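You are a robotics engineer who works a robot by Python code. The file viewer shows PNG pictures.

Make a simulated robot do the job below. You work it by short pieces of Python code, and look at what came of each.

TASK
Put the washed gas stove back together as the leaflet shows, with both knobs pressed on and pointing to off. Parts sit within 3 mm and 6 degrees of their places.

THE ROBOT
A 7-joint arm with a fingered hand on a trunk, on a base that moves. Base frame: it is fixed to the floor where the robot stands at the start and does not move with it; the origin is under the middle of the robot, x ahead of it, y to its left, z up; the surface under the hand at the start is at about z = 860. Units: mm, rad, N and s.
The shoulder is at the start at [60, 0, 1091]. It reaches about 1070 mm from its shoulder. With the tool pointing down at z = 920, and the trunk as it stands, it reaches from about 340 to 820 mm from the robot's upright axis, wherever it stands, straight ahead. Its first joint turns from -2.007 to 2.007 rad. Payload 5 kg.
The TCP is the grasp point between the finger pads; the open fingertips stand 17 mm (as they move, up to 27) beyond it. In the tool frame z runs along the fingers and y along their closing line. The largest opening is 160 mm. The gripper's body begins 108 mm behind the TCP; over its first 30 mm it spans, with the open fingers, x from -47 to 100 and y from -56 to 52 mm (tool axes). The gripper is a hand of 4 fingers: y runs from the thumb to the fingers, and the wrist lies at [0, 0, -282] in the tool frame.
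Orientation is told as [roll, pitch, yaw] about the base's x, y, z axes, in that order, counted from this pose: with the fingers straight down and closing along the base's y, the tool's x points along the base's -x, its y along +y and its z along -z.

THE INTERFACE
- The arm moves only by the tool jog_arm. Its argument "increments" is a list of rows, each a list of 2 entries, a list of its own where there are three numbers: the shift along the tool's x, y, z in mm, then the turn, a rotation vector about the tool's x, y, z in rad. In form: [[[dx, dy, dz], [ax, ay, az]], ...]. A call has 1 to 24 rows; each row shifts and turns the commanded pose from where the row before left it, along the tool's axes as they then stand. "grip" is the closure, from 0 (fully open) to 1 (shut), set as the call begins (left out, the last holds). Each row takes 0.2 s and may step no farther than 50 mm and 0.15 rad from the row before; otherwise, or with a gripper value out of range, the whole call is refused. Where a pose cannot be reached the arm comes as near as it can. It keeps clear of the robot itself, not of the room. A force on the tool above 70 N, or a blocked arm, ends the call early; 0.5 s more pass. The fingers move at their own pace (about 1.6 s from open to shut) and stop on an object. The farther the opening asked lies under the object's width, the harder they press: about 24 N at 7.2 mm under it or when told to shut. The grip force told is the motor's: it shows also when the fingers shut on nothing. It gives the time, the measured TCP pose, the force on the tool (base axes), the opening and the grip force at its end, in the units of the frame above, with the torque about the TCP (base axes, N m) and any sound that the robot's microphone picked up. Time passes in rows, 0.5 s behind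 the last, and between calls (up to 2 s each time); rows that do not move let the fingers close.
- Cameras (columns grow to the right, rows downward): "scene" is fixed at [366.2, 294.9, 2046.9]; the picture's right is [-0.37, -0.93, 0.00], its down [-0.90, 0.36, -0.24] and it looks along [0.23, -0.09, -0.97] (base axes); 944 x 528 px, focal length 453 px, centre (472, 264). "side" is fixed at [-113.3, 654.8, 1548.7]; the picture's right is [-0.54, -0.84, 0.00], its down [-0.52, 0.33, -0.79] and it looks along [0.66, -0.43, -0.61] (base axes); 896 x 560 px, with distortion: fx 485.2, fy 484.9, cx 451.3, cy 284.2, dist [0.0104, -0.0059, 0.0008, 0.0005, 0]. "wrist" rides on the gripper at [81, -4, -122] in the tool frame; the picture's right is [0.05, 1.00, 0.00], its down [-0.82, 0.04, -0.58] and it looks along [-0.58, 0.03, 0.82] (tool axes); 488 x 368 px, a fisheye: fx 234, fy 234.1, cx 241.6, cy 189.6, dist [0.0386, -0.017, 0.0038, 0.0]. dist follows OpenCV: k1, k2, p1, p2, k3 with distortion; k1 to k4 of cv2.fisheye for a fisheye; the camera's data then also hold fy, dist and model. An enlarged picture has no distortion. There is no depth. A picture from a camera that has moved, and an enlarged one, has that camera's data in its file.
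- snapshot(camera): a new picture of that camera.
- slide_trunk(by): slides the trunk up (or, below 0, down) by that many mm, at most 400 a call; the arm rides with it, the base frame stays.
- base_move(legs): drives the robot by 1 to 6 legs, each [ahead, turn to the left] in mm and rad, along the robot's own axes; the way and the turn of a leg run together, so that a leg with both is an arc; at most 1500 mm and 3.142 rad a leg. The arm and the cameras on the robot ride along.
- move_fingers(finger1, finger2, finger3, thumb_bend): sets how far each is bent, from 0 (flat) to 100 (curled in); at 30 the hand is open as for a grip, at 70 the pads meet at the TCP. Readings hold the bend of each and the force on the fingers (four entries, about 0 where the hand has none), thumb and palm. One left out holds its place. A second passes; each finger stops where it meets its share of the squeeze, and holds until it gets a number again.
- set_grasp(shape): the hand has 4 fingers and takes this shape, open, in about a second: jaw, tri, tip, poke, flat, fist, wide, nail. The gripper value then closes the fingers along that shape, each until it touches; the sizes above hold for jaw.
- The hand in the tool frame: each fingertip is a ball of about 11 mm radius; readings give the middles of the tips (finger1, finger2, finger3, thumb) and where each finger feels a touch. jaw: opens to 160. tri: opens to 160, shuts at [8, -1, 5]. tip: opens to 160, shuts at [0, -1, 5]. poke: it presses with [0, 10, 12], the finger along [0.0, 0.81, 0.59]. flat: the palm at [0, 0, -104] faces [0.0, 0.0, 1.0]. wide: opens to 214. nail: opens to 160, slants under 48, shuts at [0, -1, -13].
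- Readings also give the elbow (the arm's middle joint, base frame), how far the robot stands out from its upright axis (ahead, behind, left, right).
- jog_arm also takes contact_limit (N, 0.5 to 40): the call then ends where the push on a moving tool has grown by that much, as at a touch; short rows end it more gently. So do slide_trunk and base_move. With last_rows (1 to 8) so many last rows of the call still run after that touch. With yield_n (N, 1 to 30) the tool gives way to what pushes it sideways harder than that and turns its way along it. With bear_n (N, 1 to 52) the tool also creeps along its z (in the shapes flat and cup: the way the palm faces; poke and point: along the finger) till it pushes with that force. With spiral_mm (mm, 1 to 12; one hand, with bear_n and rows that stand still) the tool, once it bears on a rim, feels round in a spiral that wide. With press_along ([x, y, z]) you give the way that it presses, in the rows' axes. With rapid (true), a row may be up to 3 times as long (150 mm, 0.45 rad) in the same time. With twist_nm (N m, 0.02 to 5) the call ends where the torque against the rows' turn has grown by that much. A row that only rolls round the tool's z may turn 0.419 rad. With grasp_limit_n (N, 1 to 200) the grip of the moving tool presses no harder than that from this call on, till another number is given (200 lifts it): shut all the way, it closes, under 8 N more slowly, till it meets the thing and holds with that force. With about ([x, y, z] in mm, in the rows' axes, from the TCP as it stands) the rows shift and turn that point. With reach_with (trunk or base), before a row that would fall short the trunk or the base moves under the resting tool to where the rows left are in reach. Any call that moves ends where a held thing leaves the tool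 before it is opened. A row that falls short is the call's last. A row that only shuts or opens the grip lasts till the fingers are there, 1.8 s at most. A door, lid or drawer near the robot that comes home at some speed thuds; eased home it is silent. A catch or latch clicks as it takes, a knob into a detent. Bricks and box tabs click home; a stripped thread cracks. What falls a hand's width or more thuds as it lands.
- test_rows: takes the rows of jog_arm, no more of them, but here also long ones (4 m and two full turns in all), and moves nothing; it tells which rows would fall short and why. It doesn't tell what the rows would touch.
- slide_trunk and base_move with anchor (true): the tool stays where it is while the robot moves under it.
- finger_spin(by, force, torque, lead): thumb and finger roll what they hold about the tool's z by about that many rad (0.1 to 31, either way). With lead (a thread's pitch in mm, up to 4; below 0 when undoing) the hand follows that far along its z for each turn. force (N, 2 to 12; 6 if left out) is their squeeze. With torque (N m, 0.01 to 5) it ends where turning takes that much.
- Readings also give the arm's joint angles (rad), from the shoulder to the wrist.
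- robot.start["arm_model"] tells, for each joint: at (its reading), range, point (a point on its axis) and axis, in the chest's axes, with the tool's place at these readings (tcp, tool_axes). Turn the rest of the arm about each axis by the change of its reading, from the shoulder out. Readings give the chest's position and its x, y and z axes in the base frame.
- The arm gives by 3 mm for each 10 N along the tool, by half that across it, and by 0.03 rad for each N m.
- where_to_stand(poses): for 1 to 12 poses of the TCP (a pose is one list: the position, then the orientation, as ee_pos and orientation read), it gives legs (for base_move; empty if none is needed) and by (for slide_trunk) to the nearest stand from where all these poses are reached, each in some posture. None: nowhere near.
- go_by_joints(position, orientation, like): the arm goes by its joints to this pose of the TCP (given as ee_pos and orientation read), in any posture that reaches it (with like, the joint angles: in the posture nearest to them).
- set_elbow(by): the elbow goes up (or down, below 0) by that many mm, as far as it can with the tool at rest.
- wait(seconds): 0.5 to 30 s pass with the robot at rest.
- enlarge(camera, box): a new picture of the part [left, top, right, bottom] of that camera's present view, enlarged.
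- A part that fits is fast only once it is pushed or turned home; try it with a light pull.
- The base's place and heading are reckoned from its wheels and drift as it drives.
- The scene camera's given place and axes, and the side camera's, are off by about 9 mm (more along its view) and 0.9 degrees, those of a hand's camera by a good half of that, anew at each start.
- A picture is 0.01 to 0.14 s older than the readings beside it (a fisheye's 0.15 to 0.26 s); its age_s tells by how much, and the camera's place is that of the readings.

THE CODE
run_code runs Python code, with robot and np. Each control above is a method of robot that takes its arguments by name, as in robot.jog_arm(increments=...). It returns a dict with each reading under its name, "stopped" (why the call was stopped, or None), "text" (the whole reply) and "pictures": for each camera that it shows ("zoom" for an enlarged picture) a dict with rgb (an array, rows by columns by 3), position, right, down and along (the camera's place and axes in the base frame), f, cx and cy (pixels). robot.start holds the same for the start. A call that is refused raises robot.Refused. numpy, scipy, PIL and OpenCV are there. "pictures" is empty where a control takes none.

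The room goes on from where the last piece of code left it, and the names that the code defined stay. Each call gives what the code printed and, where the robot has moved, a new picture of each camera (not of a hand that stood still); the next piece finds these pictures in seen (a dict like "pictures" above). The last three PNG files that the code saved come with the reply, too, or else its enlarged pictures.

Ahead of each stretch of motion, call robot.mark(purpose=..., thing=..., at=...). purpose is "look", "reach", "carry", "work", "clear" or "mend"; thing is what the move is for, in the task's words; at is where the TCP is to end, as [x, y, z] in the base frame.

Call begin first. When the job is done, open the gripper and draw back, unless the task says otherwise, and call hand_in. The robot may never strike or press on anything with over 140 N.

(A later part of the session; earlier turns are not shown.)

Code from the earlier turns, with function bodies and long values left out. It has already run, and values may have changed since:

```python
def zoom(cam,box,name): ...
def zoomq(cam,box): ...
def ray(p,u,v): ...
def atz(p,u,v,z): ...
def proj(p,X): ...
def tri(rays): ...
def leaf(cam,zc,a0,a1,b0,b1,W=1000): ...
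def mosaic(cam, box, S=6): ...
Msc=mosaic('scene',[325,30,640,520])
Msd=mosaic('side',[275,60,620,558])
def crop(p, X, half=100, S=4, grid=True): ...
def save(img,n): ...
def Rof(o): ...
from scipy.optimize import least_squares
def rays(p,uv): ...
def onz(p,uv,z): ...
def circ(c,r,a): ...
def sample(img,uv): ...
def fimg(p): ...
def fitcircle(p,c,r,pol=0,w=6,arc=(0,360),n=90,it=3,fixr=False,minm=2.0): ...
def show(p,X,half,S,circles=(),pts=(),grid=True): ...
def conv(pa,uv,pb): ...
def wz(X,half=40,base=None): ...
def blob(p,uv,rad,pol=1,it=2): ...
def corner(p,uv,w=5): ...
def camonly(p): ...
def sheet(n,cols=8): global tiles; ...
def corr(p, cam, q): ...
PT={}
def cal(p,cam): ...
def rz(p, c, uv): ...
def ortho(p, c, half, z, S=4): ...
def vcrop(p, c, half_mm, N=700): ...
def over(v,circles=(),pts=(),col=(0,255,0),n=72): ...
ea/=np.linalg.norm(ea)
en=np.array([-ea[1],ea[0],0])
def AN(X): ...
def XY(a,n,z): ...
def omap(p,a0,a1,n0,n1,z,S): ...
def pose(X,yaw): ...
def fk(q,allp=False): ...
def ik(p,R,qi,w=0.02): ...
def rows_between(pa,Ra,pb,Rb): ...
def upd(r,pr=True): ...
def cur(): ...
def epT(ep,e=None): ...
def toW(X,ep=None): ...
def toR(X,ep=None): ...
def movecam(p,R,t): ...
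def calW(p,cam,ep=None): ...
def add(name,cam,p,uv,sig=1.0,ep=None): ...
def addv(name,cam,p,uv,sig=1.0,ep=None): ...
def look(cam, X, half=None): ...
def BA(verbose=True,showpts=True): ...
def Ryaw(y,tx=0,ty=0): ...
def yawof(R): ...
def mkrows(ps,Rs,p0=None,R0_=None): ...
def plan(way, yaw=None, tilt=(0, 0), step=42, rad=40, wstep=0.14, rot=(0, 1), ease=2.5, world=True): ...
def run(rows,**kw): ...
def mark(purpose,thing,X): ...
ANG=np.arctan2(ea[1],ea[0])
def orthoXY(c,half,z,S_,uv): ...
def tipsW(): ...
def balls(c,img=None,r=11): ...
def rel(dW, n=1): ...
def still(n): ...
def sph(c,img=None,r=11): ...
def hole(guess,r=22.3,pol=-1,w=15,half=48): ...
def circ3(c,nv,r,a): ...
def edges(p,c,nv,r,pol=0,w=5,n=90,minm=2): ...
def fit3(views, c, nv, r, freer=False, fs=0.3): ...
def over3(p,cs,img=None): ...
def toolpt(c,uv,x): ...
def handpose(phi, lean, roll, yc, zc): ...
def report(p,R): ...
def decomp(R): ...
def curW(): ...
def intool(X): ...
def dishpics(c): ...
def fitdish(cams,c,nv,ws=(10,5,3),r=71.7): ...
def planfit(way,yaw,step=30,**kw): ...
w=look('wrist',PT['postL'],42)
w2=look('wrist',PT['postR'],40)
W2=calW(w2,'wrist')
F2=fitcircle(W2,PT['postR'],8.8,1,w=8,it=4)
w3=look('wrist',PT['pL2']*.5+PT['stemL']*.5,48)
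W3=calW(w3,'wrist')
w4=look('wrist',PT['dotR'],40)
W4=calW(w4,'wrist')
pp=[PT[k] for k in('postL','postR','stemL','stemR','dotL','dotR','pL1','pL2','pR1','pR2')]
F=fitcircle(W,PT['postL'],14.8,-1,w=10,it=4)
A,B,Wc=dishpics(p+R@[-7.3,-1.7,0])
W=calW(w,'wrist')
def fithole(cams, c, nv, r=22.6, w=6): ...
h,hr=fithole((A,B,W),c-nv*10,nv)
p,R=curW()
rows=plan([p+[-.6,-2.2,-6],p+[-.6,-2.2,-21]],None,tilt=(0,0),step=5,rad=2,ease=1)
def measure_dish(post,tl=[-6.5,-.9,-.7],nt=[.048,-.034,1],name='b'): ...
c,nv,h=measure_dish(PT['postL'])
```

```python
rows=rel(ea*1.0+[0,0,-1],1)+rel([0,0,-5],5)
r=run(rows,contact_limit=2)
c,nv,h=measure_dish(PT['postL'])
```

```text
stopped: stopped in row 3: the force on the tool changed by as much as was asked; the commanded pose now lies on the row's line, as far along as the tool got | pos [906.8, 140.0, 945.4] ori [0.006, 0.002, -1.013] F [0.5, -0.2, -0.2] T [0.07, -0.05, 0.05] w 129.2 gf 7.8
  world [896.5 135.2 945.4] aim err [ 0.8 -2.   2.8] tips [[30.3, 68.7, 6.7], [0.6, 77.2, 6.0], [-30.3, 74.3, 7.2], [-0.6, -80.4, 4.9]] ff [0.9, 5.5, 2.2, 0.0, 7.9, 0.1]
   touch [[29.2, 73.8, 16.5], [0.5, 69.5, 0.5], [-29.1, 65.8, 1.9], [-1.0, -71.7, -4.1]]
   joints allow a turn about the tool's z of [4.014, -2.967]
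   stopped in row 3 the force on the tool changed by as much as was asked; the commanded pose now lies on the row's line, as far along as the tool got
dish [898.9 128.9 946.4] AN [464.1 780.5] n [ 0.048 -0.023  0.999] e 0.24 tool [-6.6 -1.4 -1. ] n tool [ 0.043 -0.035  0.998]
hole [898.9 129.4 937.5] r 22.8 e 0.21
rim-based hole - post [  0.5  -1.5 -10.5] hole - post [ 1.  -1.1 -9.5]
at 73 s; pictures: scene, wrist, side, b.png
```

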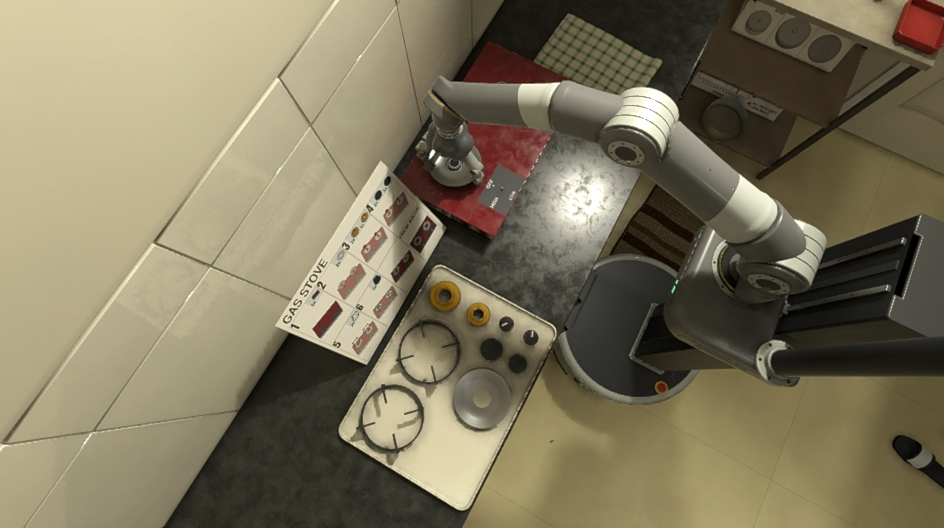

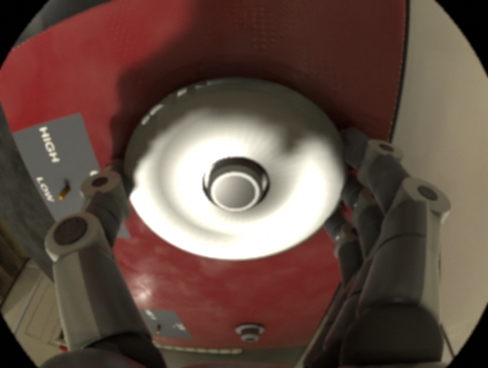

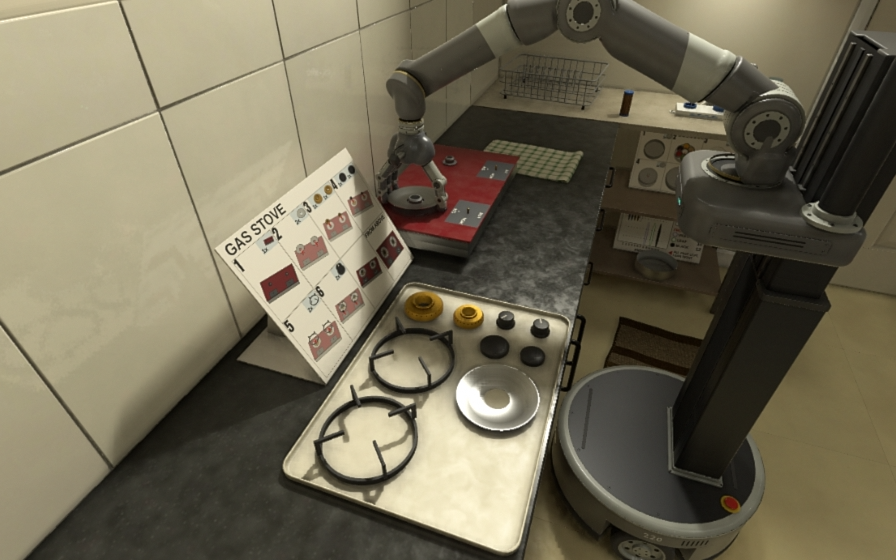

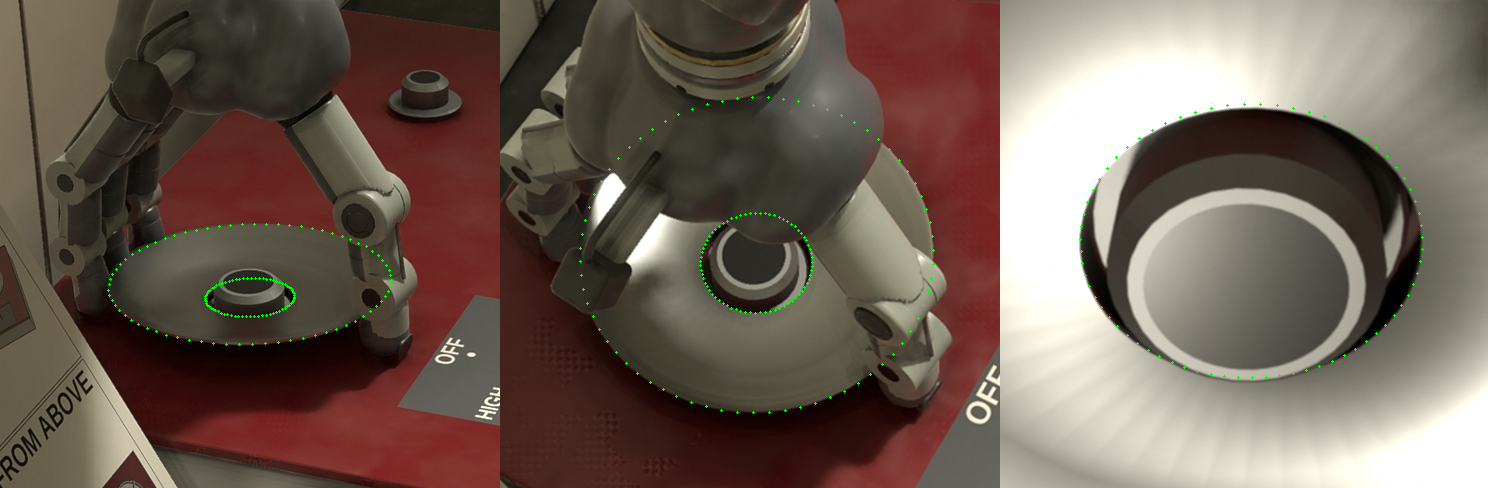

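```python
r=run(rel([-0.75,1.15,0],1))
c,nv,h=measure_dish(PT['postL'])
```

```text
stopped: None | pos [905.7, 141.7, 944.9] ori [-0.001, 0.004, -1.016] F [0.6, -0.9, 1.0] T [0.1, -0.08, 0.01] w 129.3 gf 8.2
  world [895.4 136.9 944.9] aim err [-0.4  0.5 -0.5] tips [[30.3, 68.7, 6.7], [0.6, 77.2, 6.0], [-30.3, 74.3, 7.2], [-0.6, -80.4, 4.9]] ff [1.5, 5.5, 2.3, 0.1, 7.7, 0.0]
   touch [[27.3, 73.7, 17.4], [1.1, 69.7, -0.5], [-29.6, 65.8, 2.4], [-0.6, -71.9, -3.8]]
   joints allow a turn about the tool's z of [4.014, -2.967]
dish [897.5 130.6 946.8] AN [461.9 780.6] n [ 0.067 -0.021  0.998] e 0.3 tool [-6.4 -1.5 -1.9] n tool [ 0.049 -0.044  0.998]
hole [896.6 131.6 939.3] r 22.4 e 0.25
rim-based hole - post [ -1.    0.3 -10.1] hole - post [-1.3  1.1 -7.7]
at 74 s; pictures: scene, wrist, side, b.png
```

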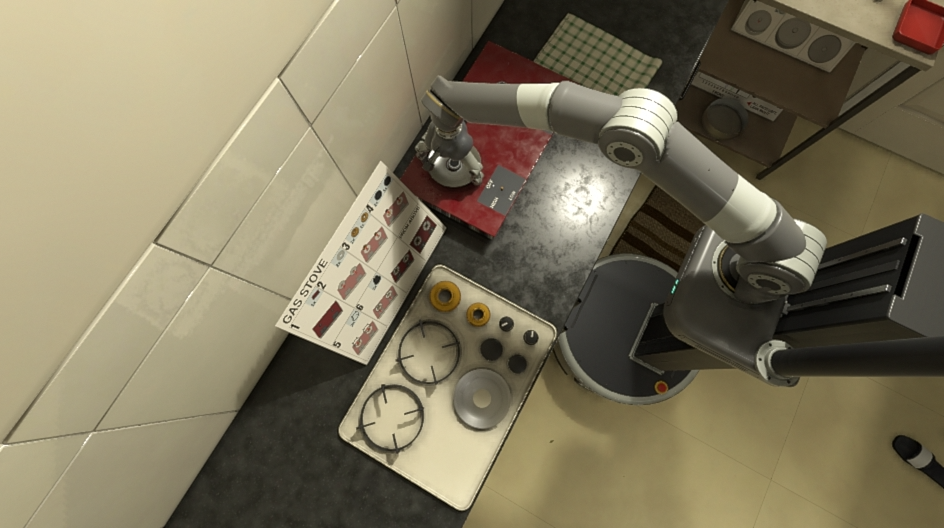

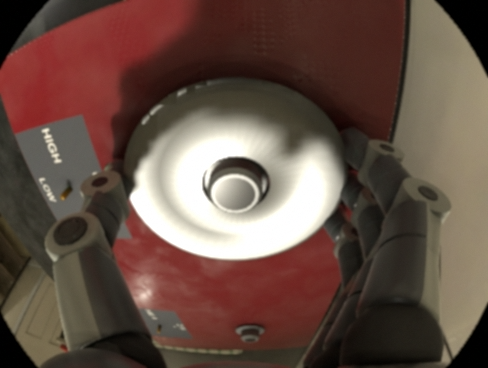

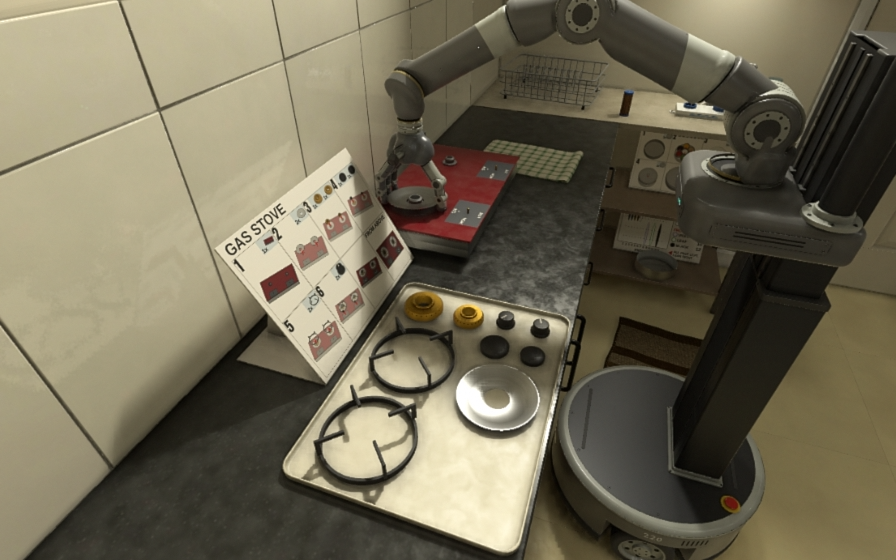

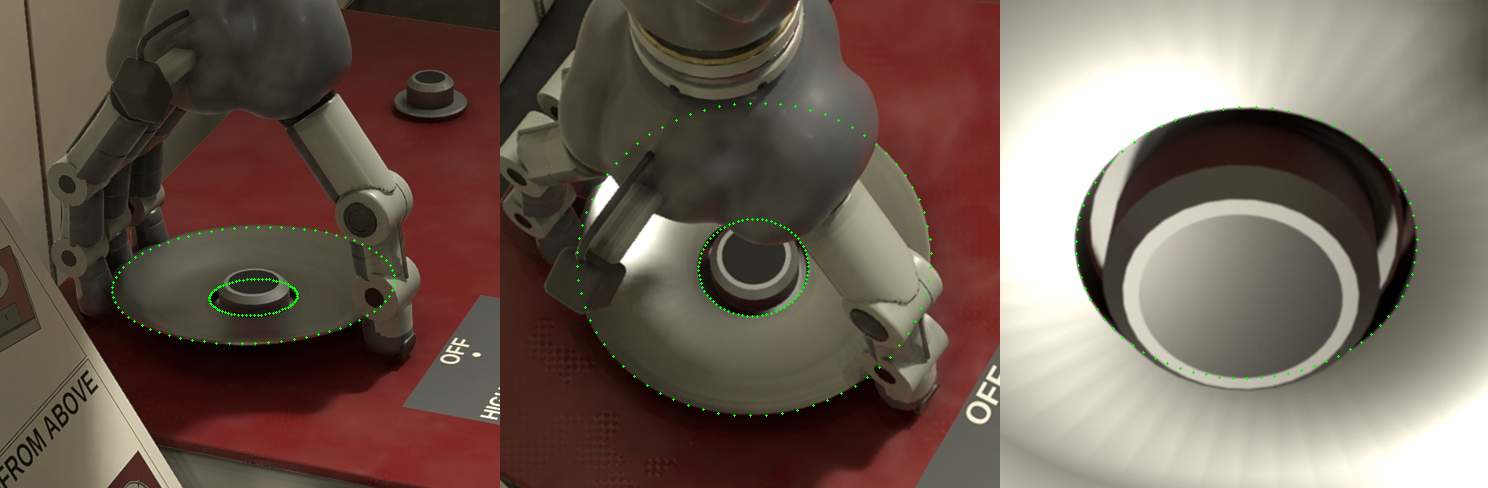

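```python
r=run(rel(ea*.3+[0,0,.5],1)+[[[0.,0.,0.],[0.,0.,0.]]]*3,grip=0.05)
p,R=curW()
c,nv,h=measure_dish(PT['postL'],tl=intool([*PT['postL'][:2],940]),nt=[0,0,1])
```

```text
stopped: None | pos [905.6, 141.6, 944.6] ori [-0.005, 0.004, -1.014] F [-0.2, 0.7, -0.5] T [0.02, -0.01, 0.0] w 151.8 gf 0.1
  world [895.3 136.8 944.6] aim err [-0.3  0.1 -0.8] tips [[29.5, 87.1, 6.6], [-0.4, 86.3, 6.1], [-30.0, 87.0, 6.6], [0.1, -89.3, 4.8]] ff [0.1, 0.1, 0.0, 0.0, 0.1, 0.1]
   mean force [0.09, -0.21, 0.21]
   joints allow a turn about the tool's z of [4.014, -2.967]
dish [896.3 131.7 939.1] AN [460.3 780.3] n [-0.001 -0.002  1.   ] e 0.25 tool [-4.9 -1.8  5.5] n tool [-0.003  0.007  1.   ]
hole [897.2 131.2 928.9] r 22.72 e 0.3
rim-based hole - post [ -1.6   1.2 -17.9] hole - post [ -0.7   0.6 -18. ]
at 76 s; pictures: scene, wrist, side, b.png
```

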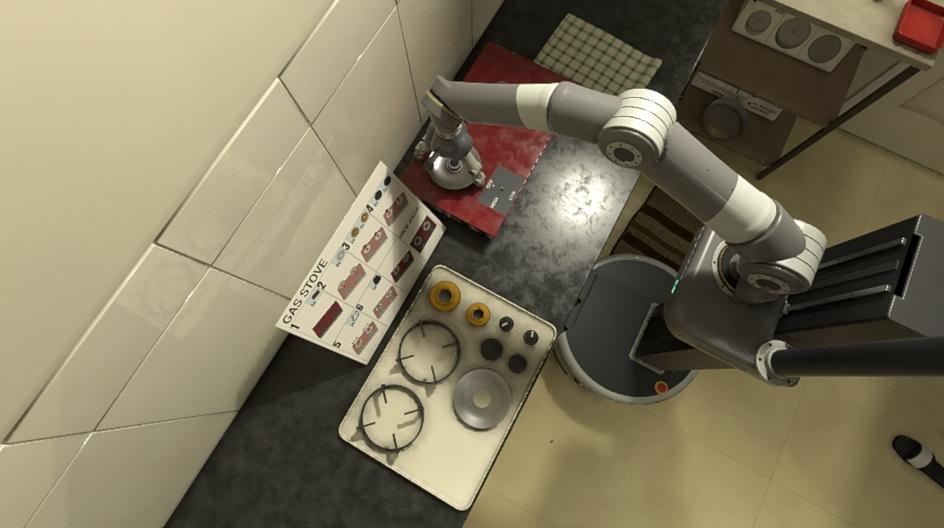

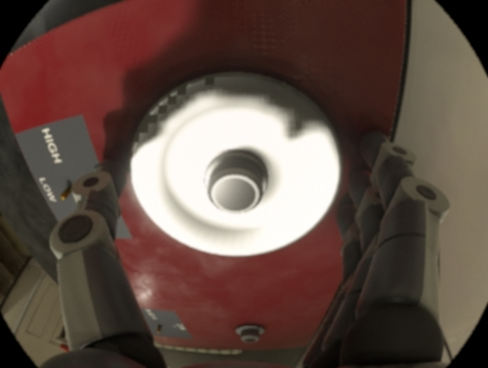

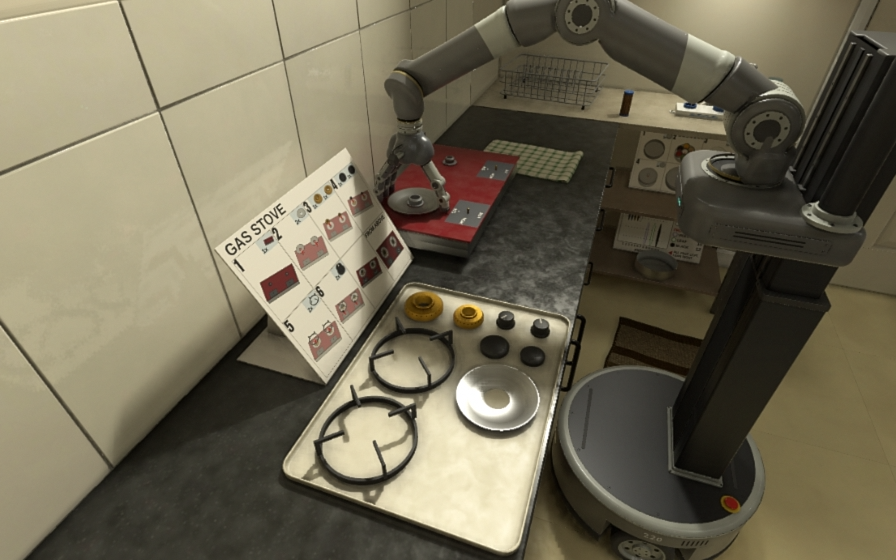

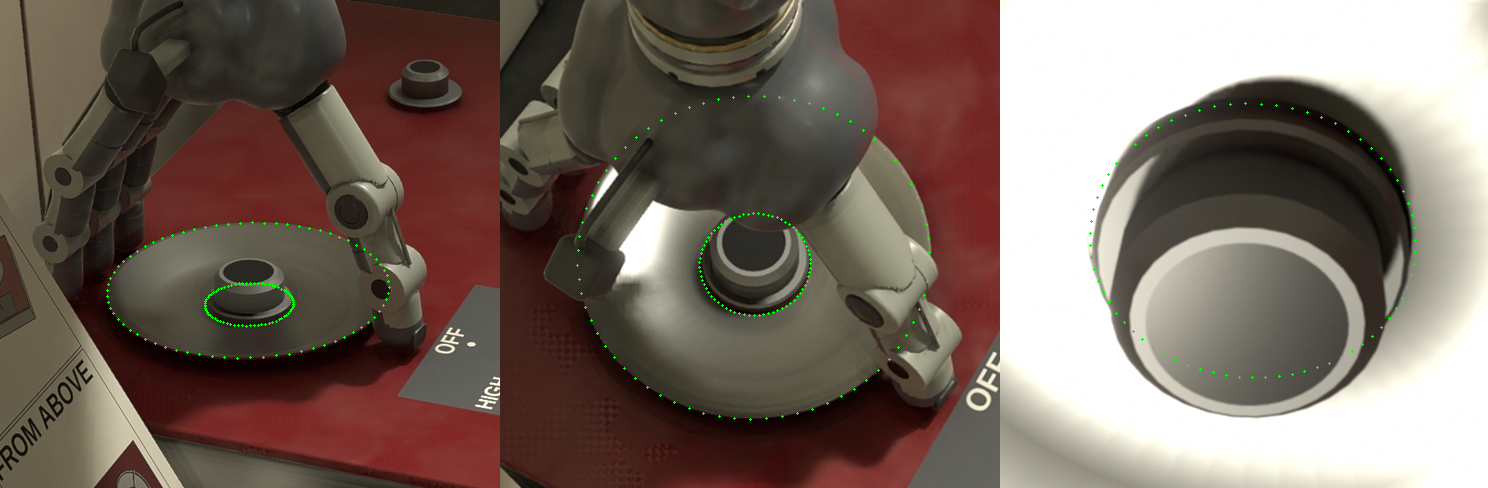

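```python
p,R=curW()
c1=PT['d1h'].copy(); yawD1=np.radians(178)+ANG-np.pi/2
mark('reach','second drip dish',[c1[0],c1[1],880])
way=[[p[0],p[1],1005],XY(330,590,1005),[c1[0],c1[1],975],[c1[0],c1[1],896]]
rows=planfit(way,yawD1,tilt=(-0.03,0),step=44,rad=55,ease=2,rot=(.1,.85))
r=run(rows,grip=0.05)
```

```text
rows 19 step 44.0
stopped: None | pos [320.7, 305.8, 895.8] ori [0.026, -0.009, 0.639] F [0.3, -0.1, 1.5] T [0.0, -0.03, -0.02] w 151.8 gf 0.0
  world [308.5 294.3 895.8] aim err [ 1.2 -0.8 -0.2] tips [[29.5, 87.1, 6.6], [-0.4, 86.3, 6.1], [-30.0, 87.0, 6.6], [0.1, -89.3, 4.8]] ff [0.1, 0.0, 0.0, 0.0, 0.0, 0.0]
   joints allow a turn about the tool's z of [4.887, -2.618]
at 80 s; pictures: scene, wrist, side
```

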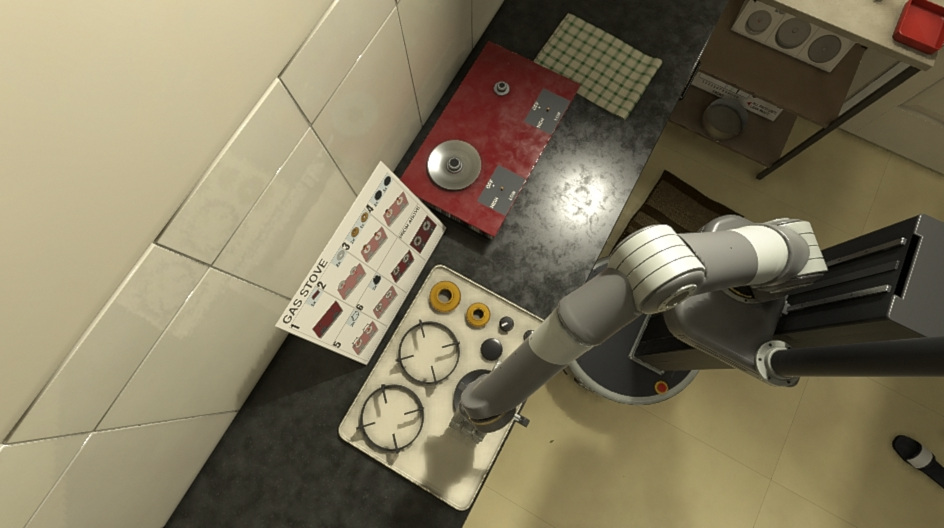

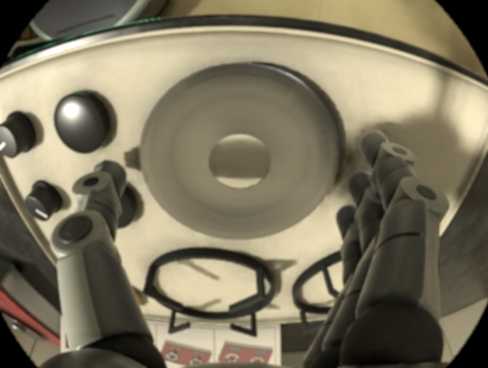

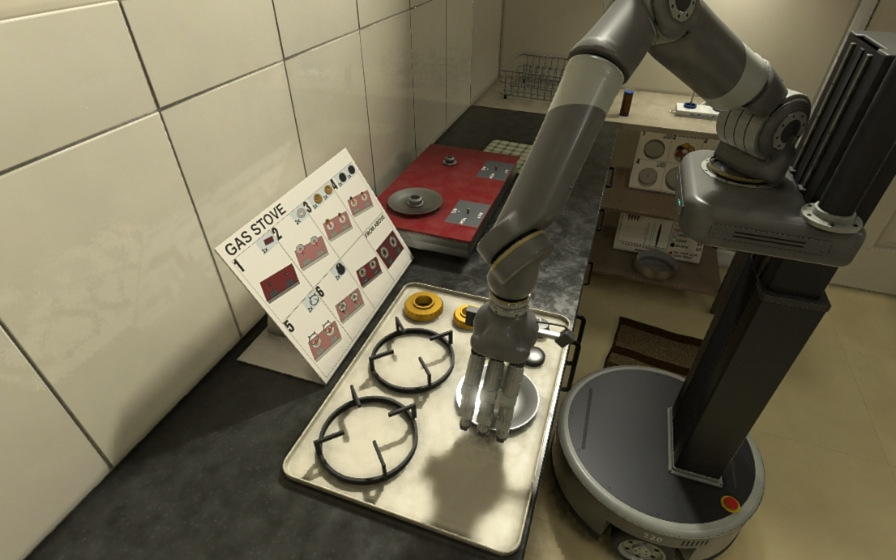

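```python
w=look('wrist',PT['d1h'],45);W=calW(w,'wrist')
F=fitcircle(W,PT['d1h'],22.6,0,w=12,it=4);print(F['c'],F['r'],F['n'],F['rms'],PT['d1h'])
w3=look('wrist',PT['d1h'],120);W3=calW(w3,'wrist')
G=fitcircle(W3,PT['d1h']+[0,0,9.8],71.7,0,w=5,it=4);print(G['c'],G['r'],G['n'],G['rms'])
wm=look('wrist',PT['m1'],40);Wm=calW(wm,'wrist')
b=calW(look('scene',PT['postL'],42),'scene');a=calW(look('side',PT['postL'],42),'side')
cc,nn=fitdish((a,b),PT['postL']-[0,0,8],np.array([0,0,1.]));print(cc-PT['postL'])
save(np.hstack([over(W,[(F['c'],F['r'])]),over(W3,[(G['c'],G['r'])]),over(Wm,[],[PT['m1'],PT['m2']])]),'a')
save(np.hstack([over3(a,[(cc,nn,71.7)])[:528,150:750],over3(b,[(cc,nn,71.7)])[:,170:770]]),'b')
```

```text
[306.93673067 293.94145712 864.95606573] 22.598605249738856 56 0.09171554885828195 [307.36555399 295.10169214 864.95606573]
[307.24354245 294.4370163  874.75606573] 72.35412350930137 87 0.16878235868283087
dish [897.2 130.9 938.2] AN [461.5 780.4] n [-0.012  0.003  1.   ] e 0.19 tool [-369.9 -485.3  -51.7] n tool [ 0.001 -0.036  0.999]
[-0.72977407  0.30950907 -8.78665251]
at 80 s; pictures: a.png, b.png
```

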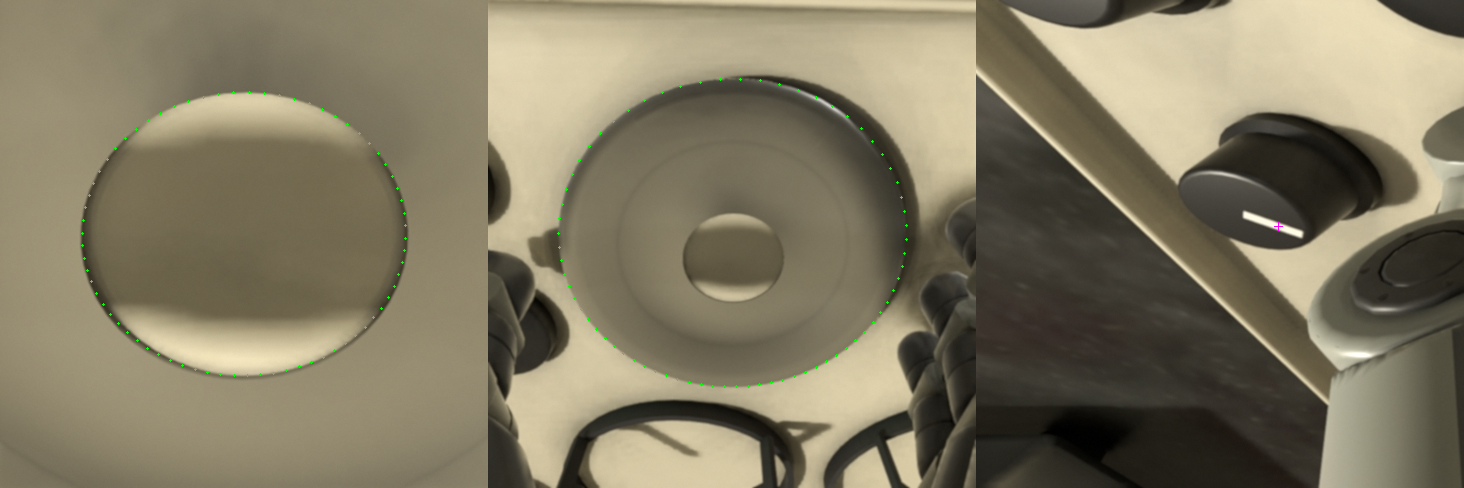

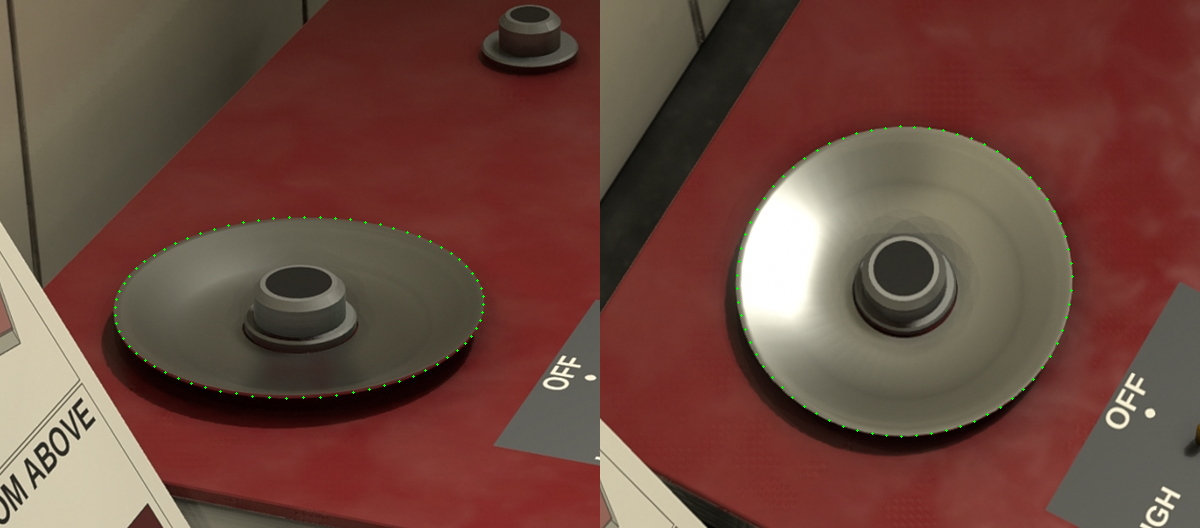

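```python
add('d1h','wrist',w,F['uv'],2);add('m1','wrist',wm,blob(wm,(296,224),38)[0],2);BA(False)
c1=np.array([307.2,294.6,875]);p,R=curW()
tg=c1+R[:,1]*1.0
rows=plan([[tg[0],tg[1],883.5]],yawD1,tilt=(-0.03,0),step=5,ease=1)
r=run(rows)
if not r['stopped']: r=run(still(6),bear_n=9)
print(intool(c1))
```

```text
stopped: None | pos [318.0, 306.3, 882.6] ori [0.03, 0.003, 0.63] F [-1.2, 0.2, 1.0] T [-0.03, -0.04, -0.01] w 151.8 gf 0.0
  world [306.  295.1 882.6] aim err [-0.6 -0.3 -0.9] tips [[29.5, 87.1, 6.6], [-0.4, 86.3, 6.1], [-30.0, 87.0, 6.6], [0.1, -89.3, 4.8]] ff [0.0, 0.0, 0.0, 0.0, 0.1, 0.1]
   joints allow a turn about the tool's z of [4.887, -2.793]
stopped: None | pos [317.6, 306.3, 880.5] ori [0.014, 0.002, 0.631] F [-0.8, 1.3, 8.1] T [-0.57, -0.42, 0.01] w 152.5 gf 0.1
  world [305.6 295.1 880.5] aim err [-0.4  0.  -2.1] tips [[29.5, 87.1, 6.6], [-0.4, 86.3, 6.1], [-30.1, 86.0, 6.0], [0.0, -89.6, 4.2]] ff [0.1, 0.1, 0.1, 0.0, 8.1, 0.0]
   mean force [-0.4, 1.1, 5.52]
   touch [None, None, None, [1.0, -94.8, 13.6]]
   joints allow a turn about the tool's z of [4.887, -2.793]
[-1.02467337 -1.42420362  5.47856034]
at 83 s; pictures: scene, wrist, side
```

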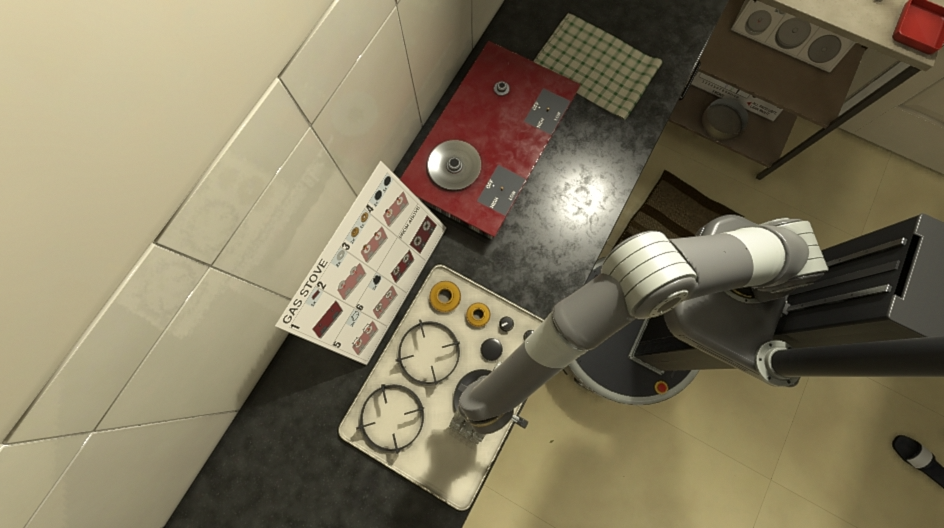

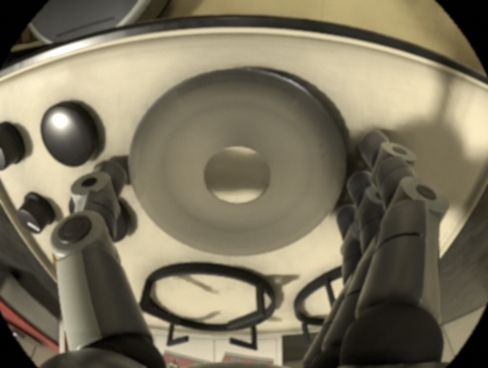

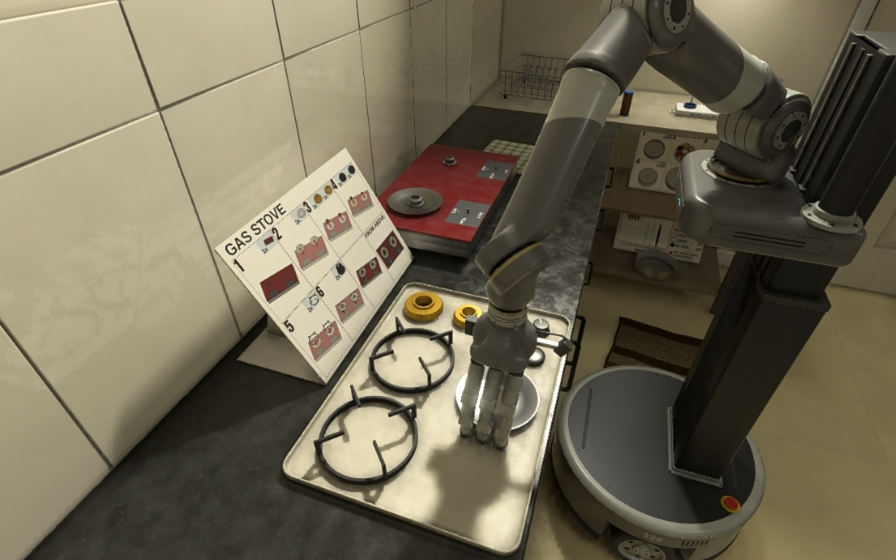

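```python
T=tipsW();print(T,[AN(t).round(1) for t in T])
w2=look('wrist',T[3],55);a=look('side',T[1],35)
save(np.hstack([sph(calW(w2,'wrist')),sph(calW(a,'side'))[:488,100:800]]),'a')
```

```text
[[229.71534927 347.1893981  875.17901768]
 [254.13785998 364.459516   875.60796811]
 [278.09670159 382.01407621 875.64435829]
 [359.2187715  223.38412375 875.04606348]] [array([-126. ,  396.8]), array([-124.1,  426.6]), array([-122.7,  456.3]), array([ 51.7, 419.8])]
at 83 s; pictures: a.png
```

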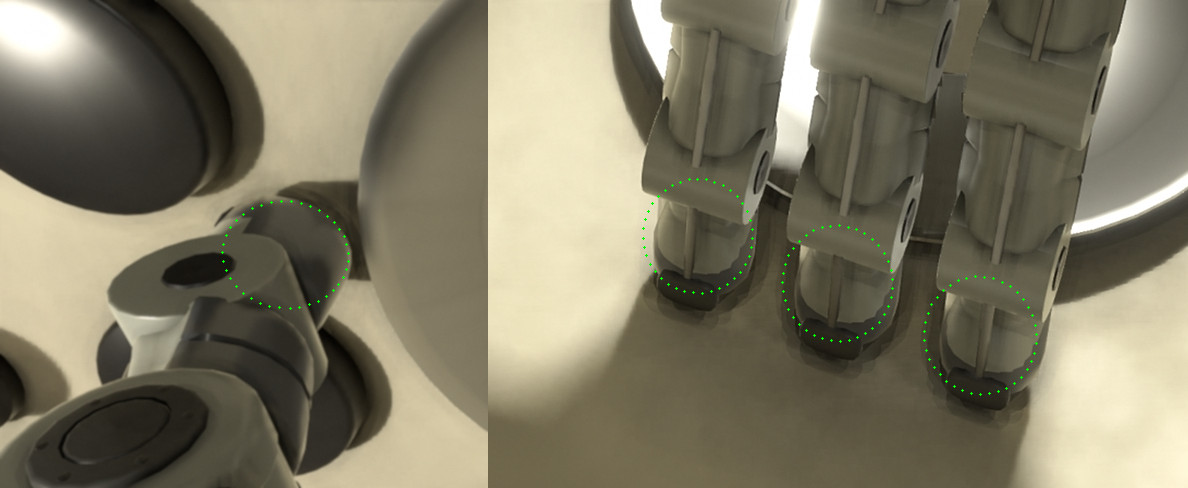

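```python
rows=still(8);rows[0]=[[0.,0.,0.3],[0.005,0.,0.]]
r=run(rows,grip=0.3,grasp_limit_n=8,bear_n=9)
```

```text
stopped: None | pos [318.1, 306.1, 880.9] ori [0.019, 0.002, 0.63] F [0.7, 0.3, 8.6] T [-0.3, -0.26, 0.0] w 128.3 gf 8.1
  world [306.1 294.9 880.9] aim err [ 0.5 -0.2  0.4] tips [[30.3, 72.0, 5.8], [0.6, 77.6, 4.9], [-29.8, 71.1, 6.4], [-0.3, -83.9, 3.2]] ff [1.3, 5.4, 2.5, 0.0, 11.5, 0.0]
   mean force [0.66, -0.42, 9.08]
   touch [[30.4, 77.5, 18.0], [-0.3, 69.0, 4.8], [-28.9, 65.9, 7.9], [-1.8, -81.5, 8.2]]
   joints allow a turn about the tool's z of [4.887, -2.793]
at 84 s; pictures: scene, wrist, side
```

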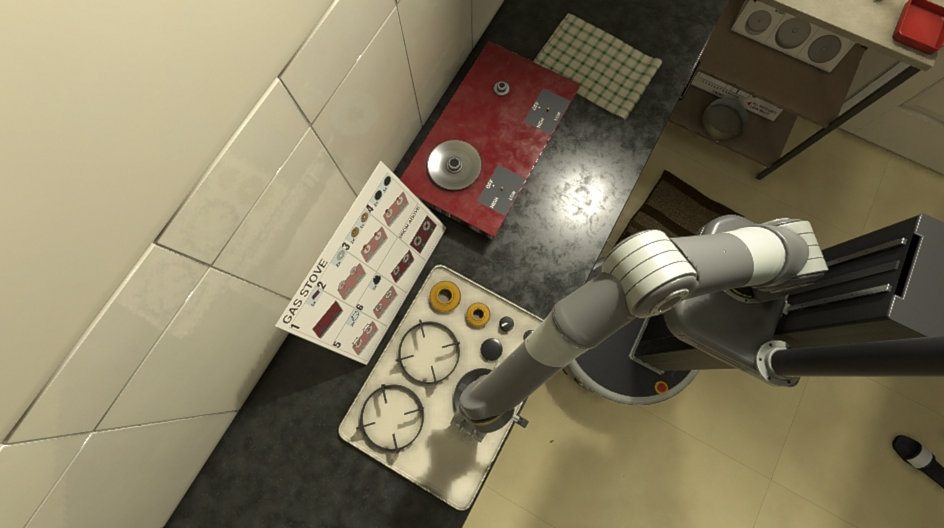

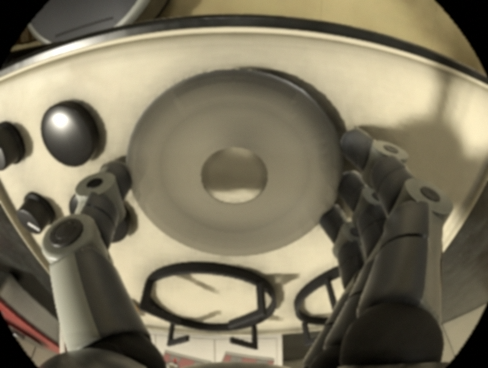

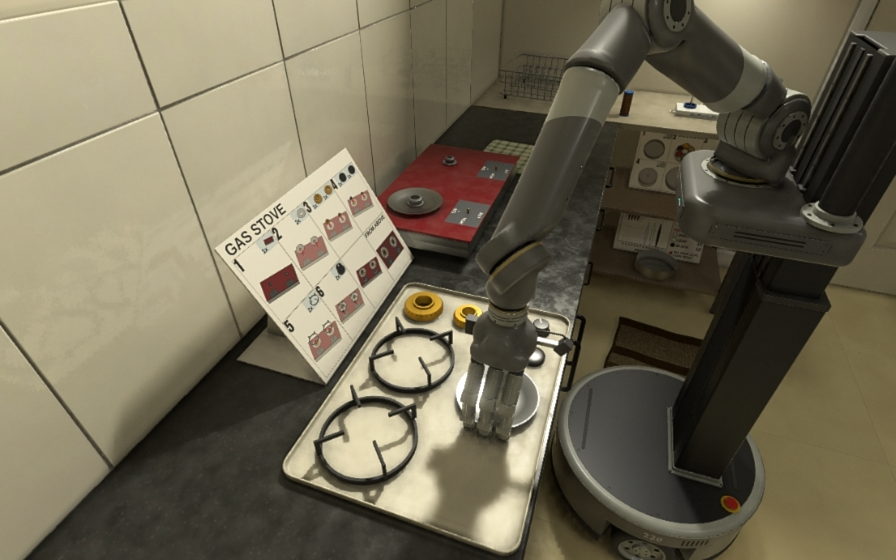

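```python
mark('carry','second drip dish',[*PT['postR'][:2],945])
r=run(rel([0,0,10],5))
```

```text
stopped: None | pos [315.8, 305.6, 888.6] ori [0.023, 0.005, 0.629] F [-2.0, 0.3, 4.4] T [-0.27, -0.19, -0.01] w 124.8 gf 8.0
  world [303.8 294.4 888.6] aim err [-2.3 -0.5 -2.3] tips [[30.3, 68.7, 6.4], [0.5, 75.4, 6.1], [-30.3, 68.7, 6.6], [0.0, -78.8, 5.1]] ff [0.1, 2.7, 0.4, 0.0, 4.4, 0.1]
   touch [None, [-1.3, 67.2, 1.7], [-28.2, 60.1, 2.7], [-1.7, -74.4, 13.8]]
   joints allow a turn about the tool's z of [4.887, -2.618]
at 86 s; pictures: scene, wrist, side
```

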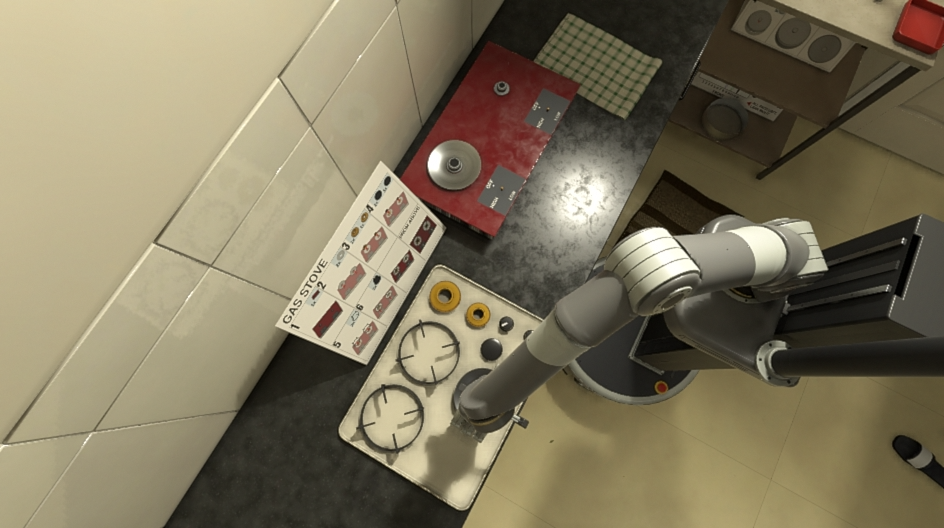

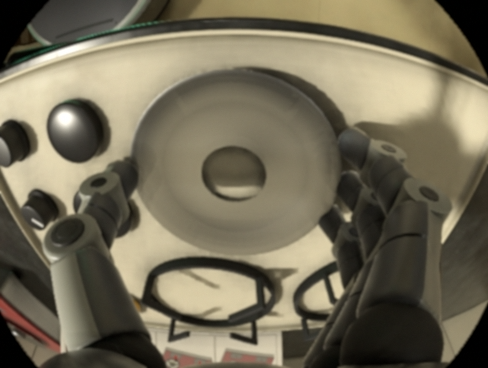

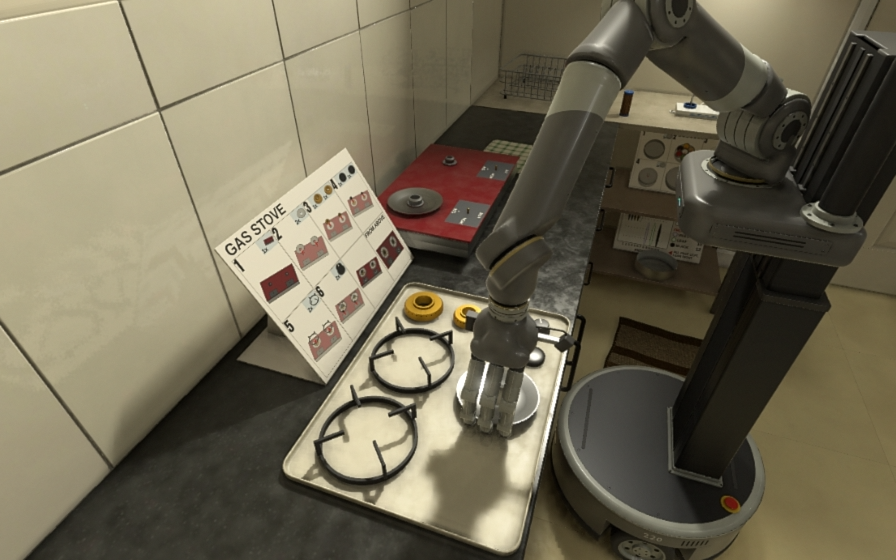

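```python
mark('mend','second drip dish',curW()[0]-en*45)
r=run(rel(-en*22,5),contact_limit=7)
p,R=curW()
A,B,Wc=dishpics(p+R@[0,-3,8])
c,nv=fitdish((A,Wc),p+R@[0,-3,8],-R@[0,.085,1],ws=(14,8,5,3))
save(np.hstack([over3(A,[(c,nv,71.7),(c-nv*10,nv,22.5)])[:488,150:750],over3(Wc,[(c,nv,71.7),(c-nv*10,nv,22.5)])]),'a')
```

```text
stopped: stopped in row 4: the held thing left the tool; the commanded pose is now the measured one | pos [309.5, 301.2, 888.2] ori [0.019, 0.005, 0.63] F [-0.1, 1.1, 1.2] T [-0.06, -0.03, -0.03] w 108.7 gf 0.0
  world [297.5 289.9 888.2] aim err [11.   9.2 -0.4] tips [[29.6, 65.7, 6.5], [0.0, 66.1, 5.8], [-29.9, 65.9, 6.1], [0.4, -68.5, 3.1]] ff [0.0, 0.1, 0.0, 0.0, 1.3, 0.0]
   touch [None, None, None, [0.2, -68.5, 15.4]]
   joints allow a turn about the tool's z of [4.887, -2.793]
   stopped in row 4 the held thing left the tool; the commanded pose is now the measured one
dish [302.5 293.1 883. ] AN [-38.1 419.5] n [ 0.02  -0.17   0.985] e 0.4 tool [-5.9 -0.5  5.2] n tool [-0.091  0.13   0.987]
at 87 s; pictures: scene, wrist, side, a.png
```

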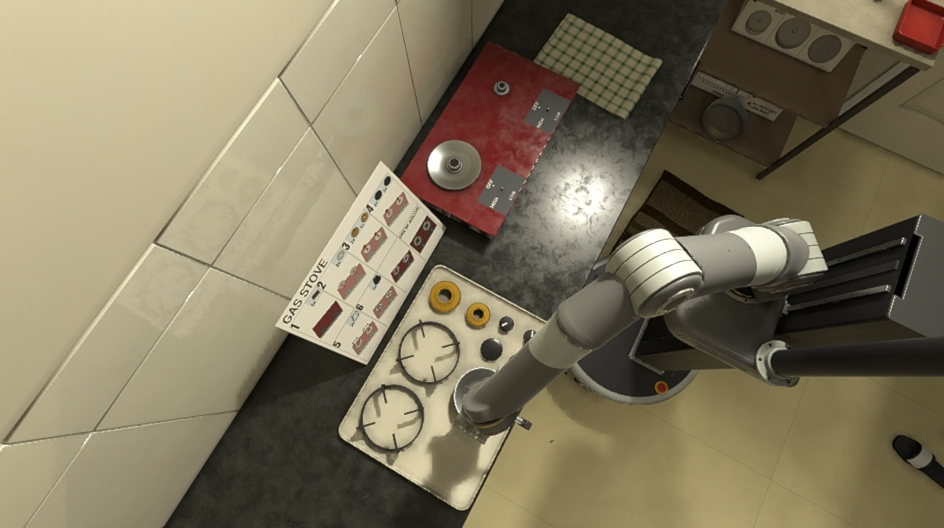

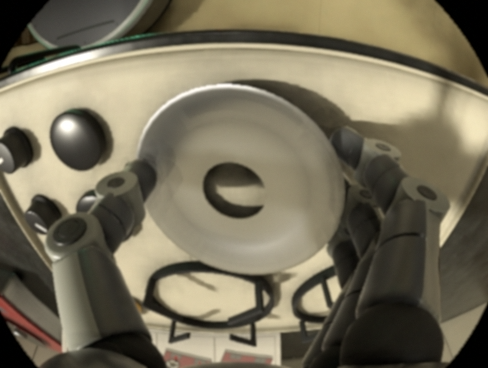

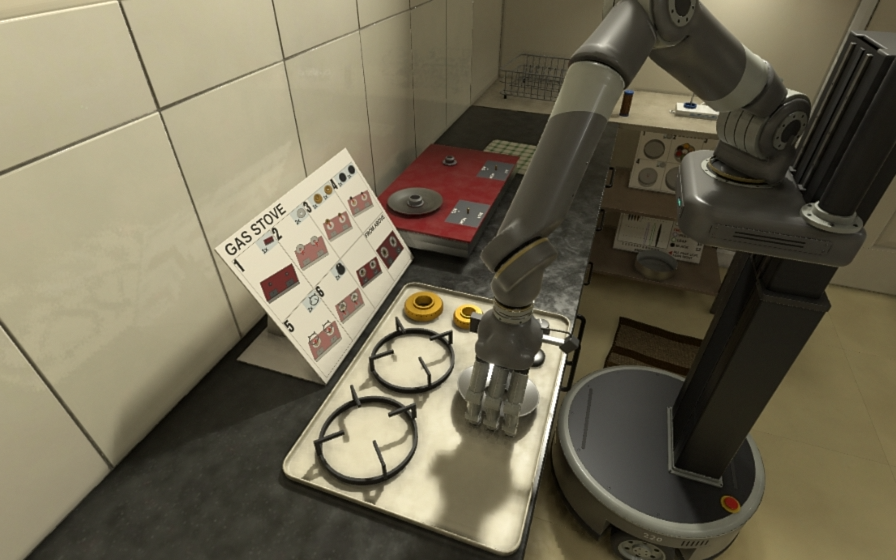

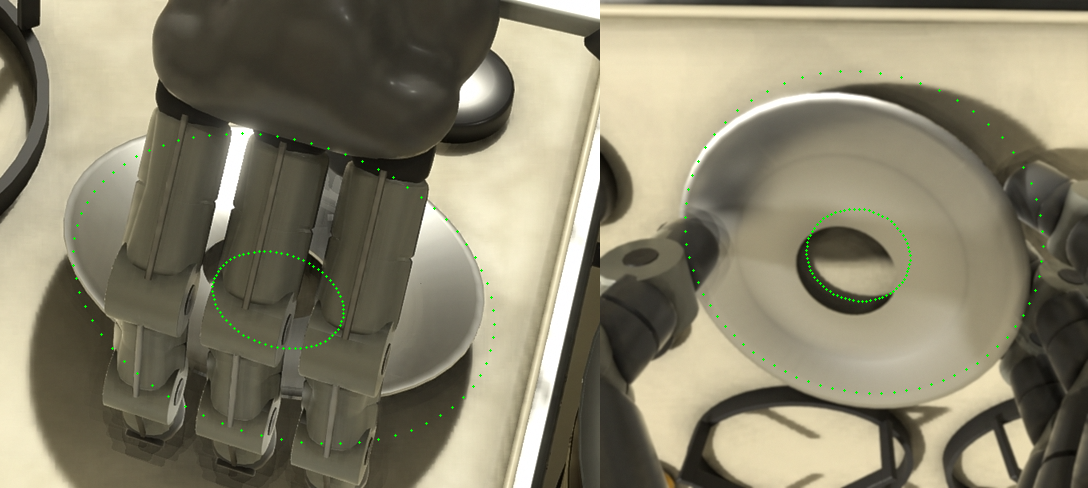

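```python
V=[(A,np.array([(214,225),(235,170),(290,132),(585,205),(620,250),(634,300),(615,355),(560,392),(230,285)])),(Wc,np.array([(83,195),(120,122),(215,93),(310,115),(385,180),(425,270),(410,350),(290,408),(180,375),(110,300)]))]
c,nv,r_,e=fit3(V,p+R@[-10,-3,3],-R@[-.1,.2,1],71.7,fs=3);print(c,nv,e)
c,nv=fitdish((A,Wc),c,nv,ws=(6,4,3))
print(np.degrees(np.arccos(nv[2])),AN(nv))
aa=np.linspace(0,2*np.pi,13)[:-1]
for q in circ3(c,nv,71.7,aa): print(AN(q).round(0),q[2].round(1))
print([ (AN(t).round(1),t[2].round(1)) for t in tipsW()])
save(np.hstack([over3(A,[(c,nv,71.7),(c-nv*10,nv,22.5)])[:488,150:750],over3(Wc,[(c,nv,71.7),(c-nv*10,nv,22.5)])]),'a')
```

```text
[311.19542427 291.3137068  886.13759724] [ 0.10501433 -0.23807238  0.96555349] 1.08341982701824
dish [310.8 292.2 886.2] AN [-32.2 425.4] n [ 0.089 -0.247  0.965] e 0.28 tool [-12.   -6.1   1.8] n tool [-0.082  0.233  0.969]
15.240983175894732 [ 0.24831771 -0.08627793]
[ 13. 481.] 879.6
[-20. 496.] 889.3
[-56. 492.] 898.2
[-85. 470.] 903.9
[-101.  436.] 904.8
[-98. 400.] 900.7
[-77. 370.] 892.8
[-45. 355.] 883.0
[ -9. 359.] 874.2
[ 21. 380.] 868.5
[ 36. 414.] 867.6
[ 33. 451.] 871.7
[(array([-105.7,  386.4]), np.float64(883.1)), (array([-104.9,  416. ]), np.float64(883.7)), (array([-103.6,  445.9]), np.float64(883.2)), (array([ 29.6, 410.6]), np.float64(883.8))]
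at 87 s; pictures: a.png
```

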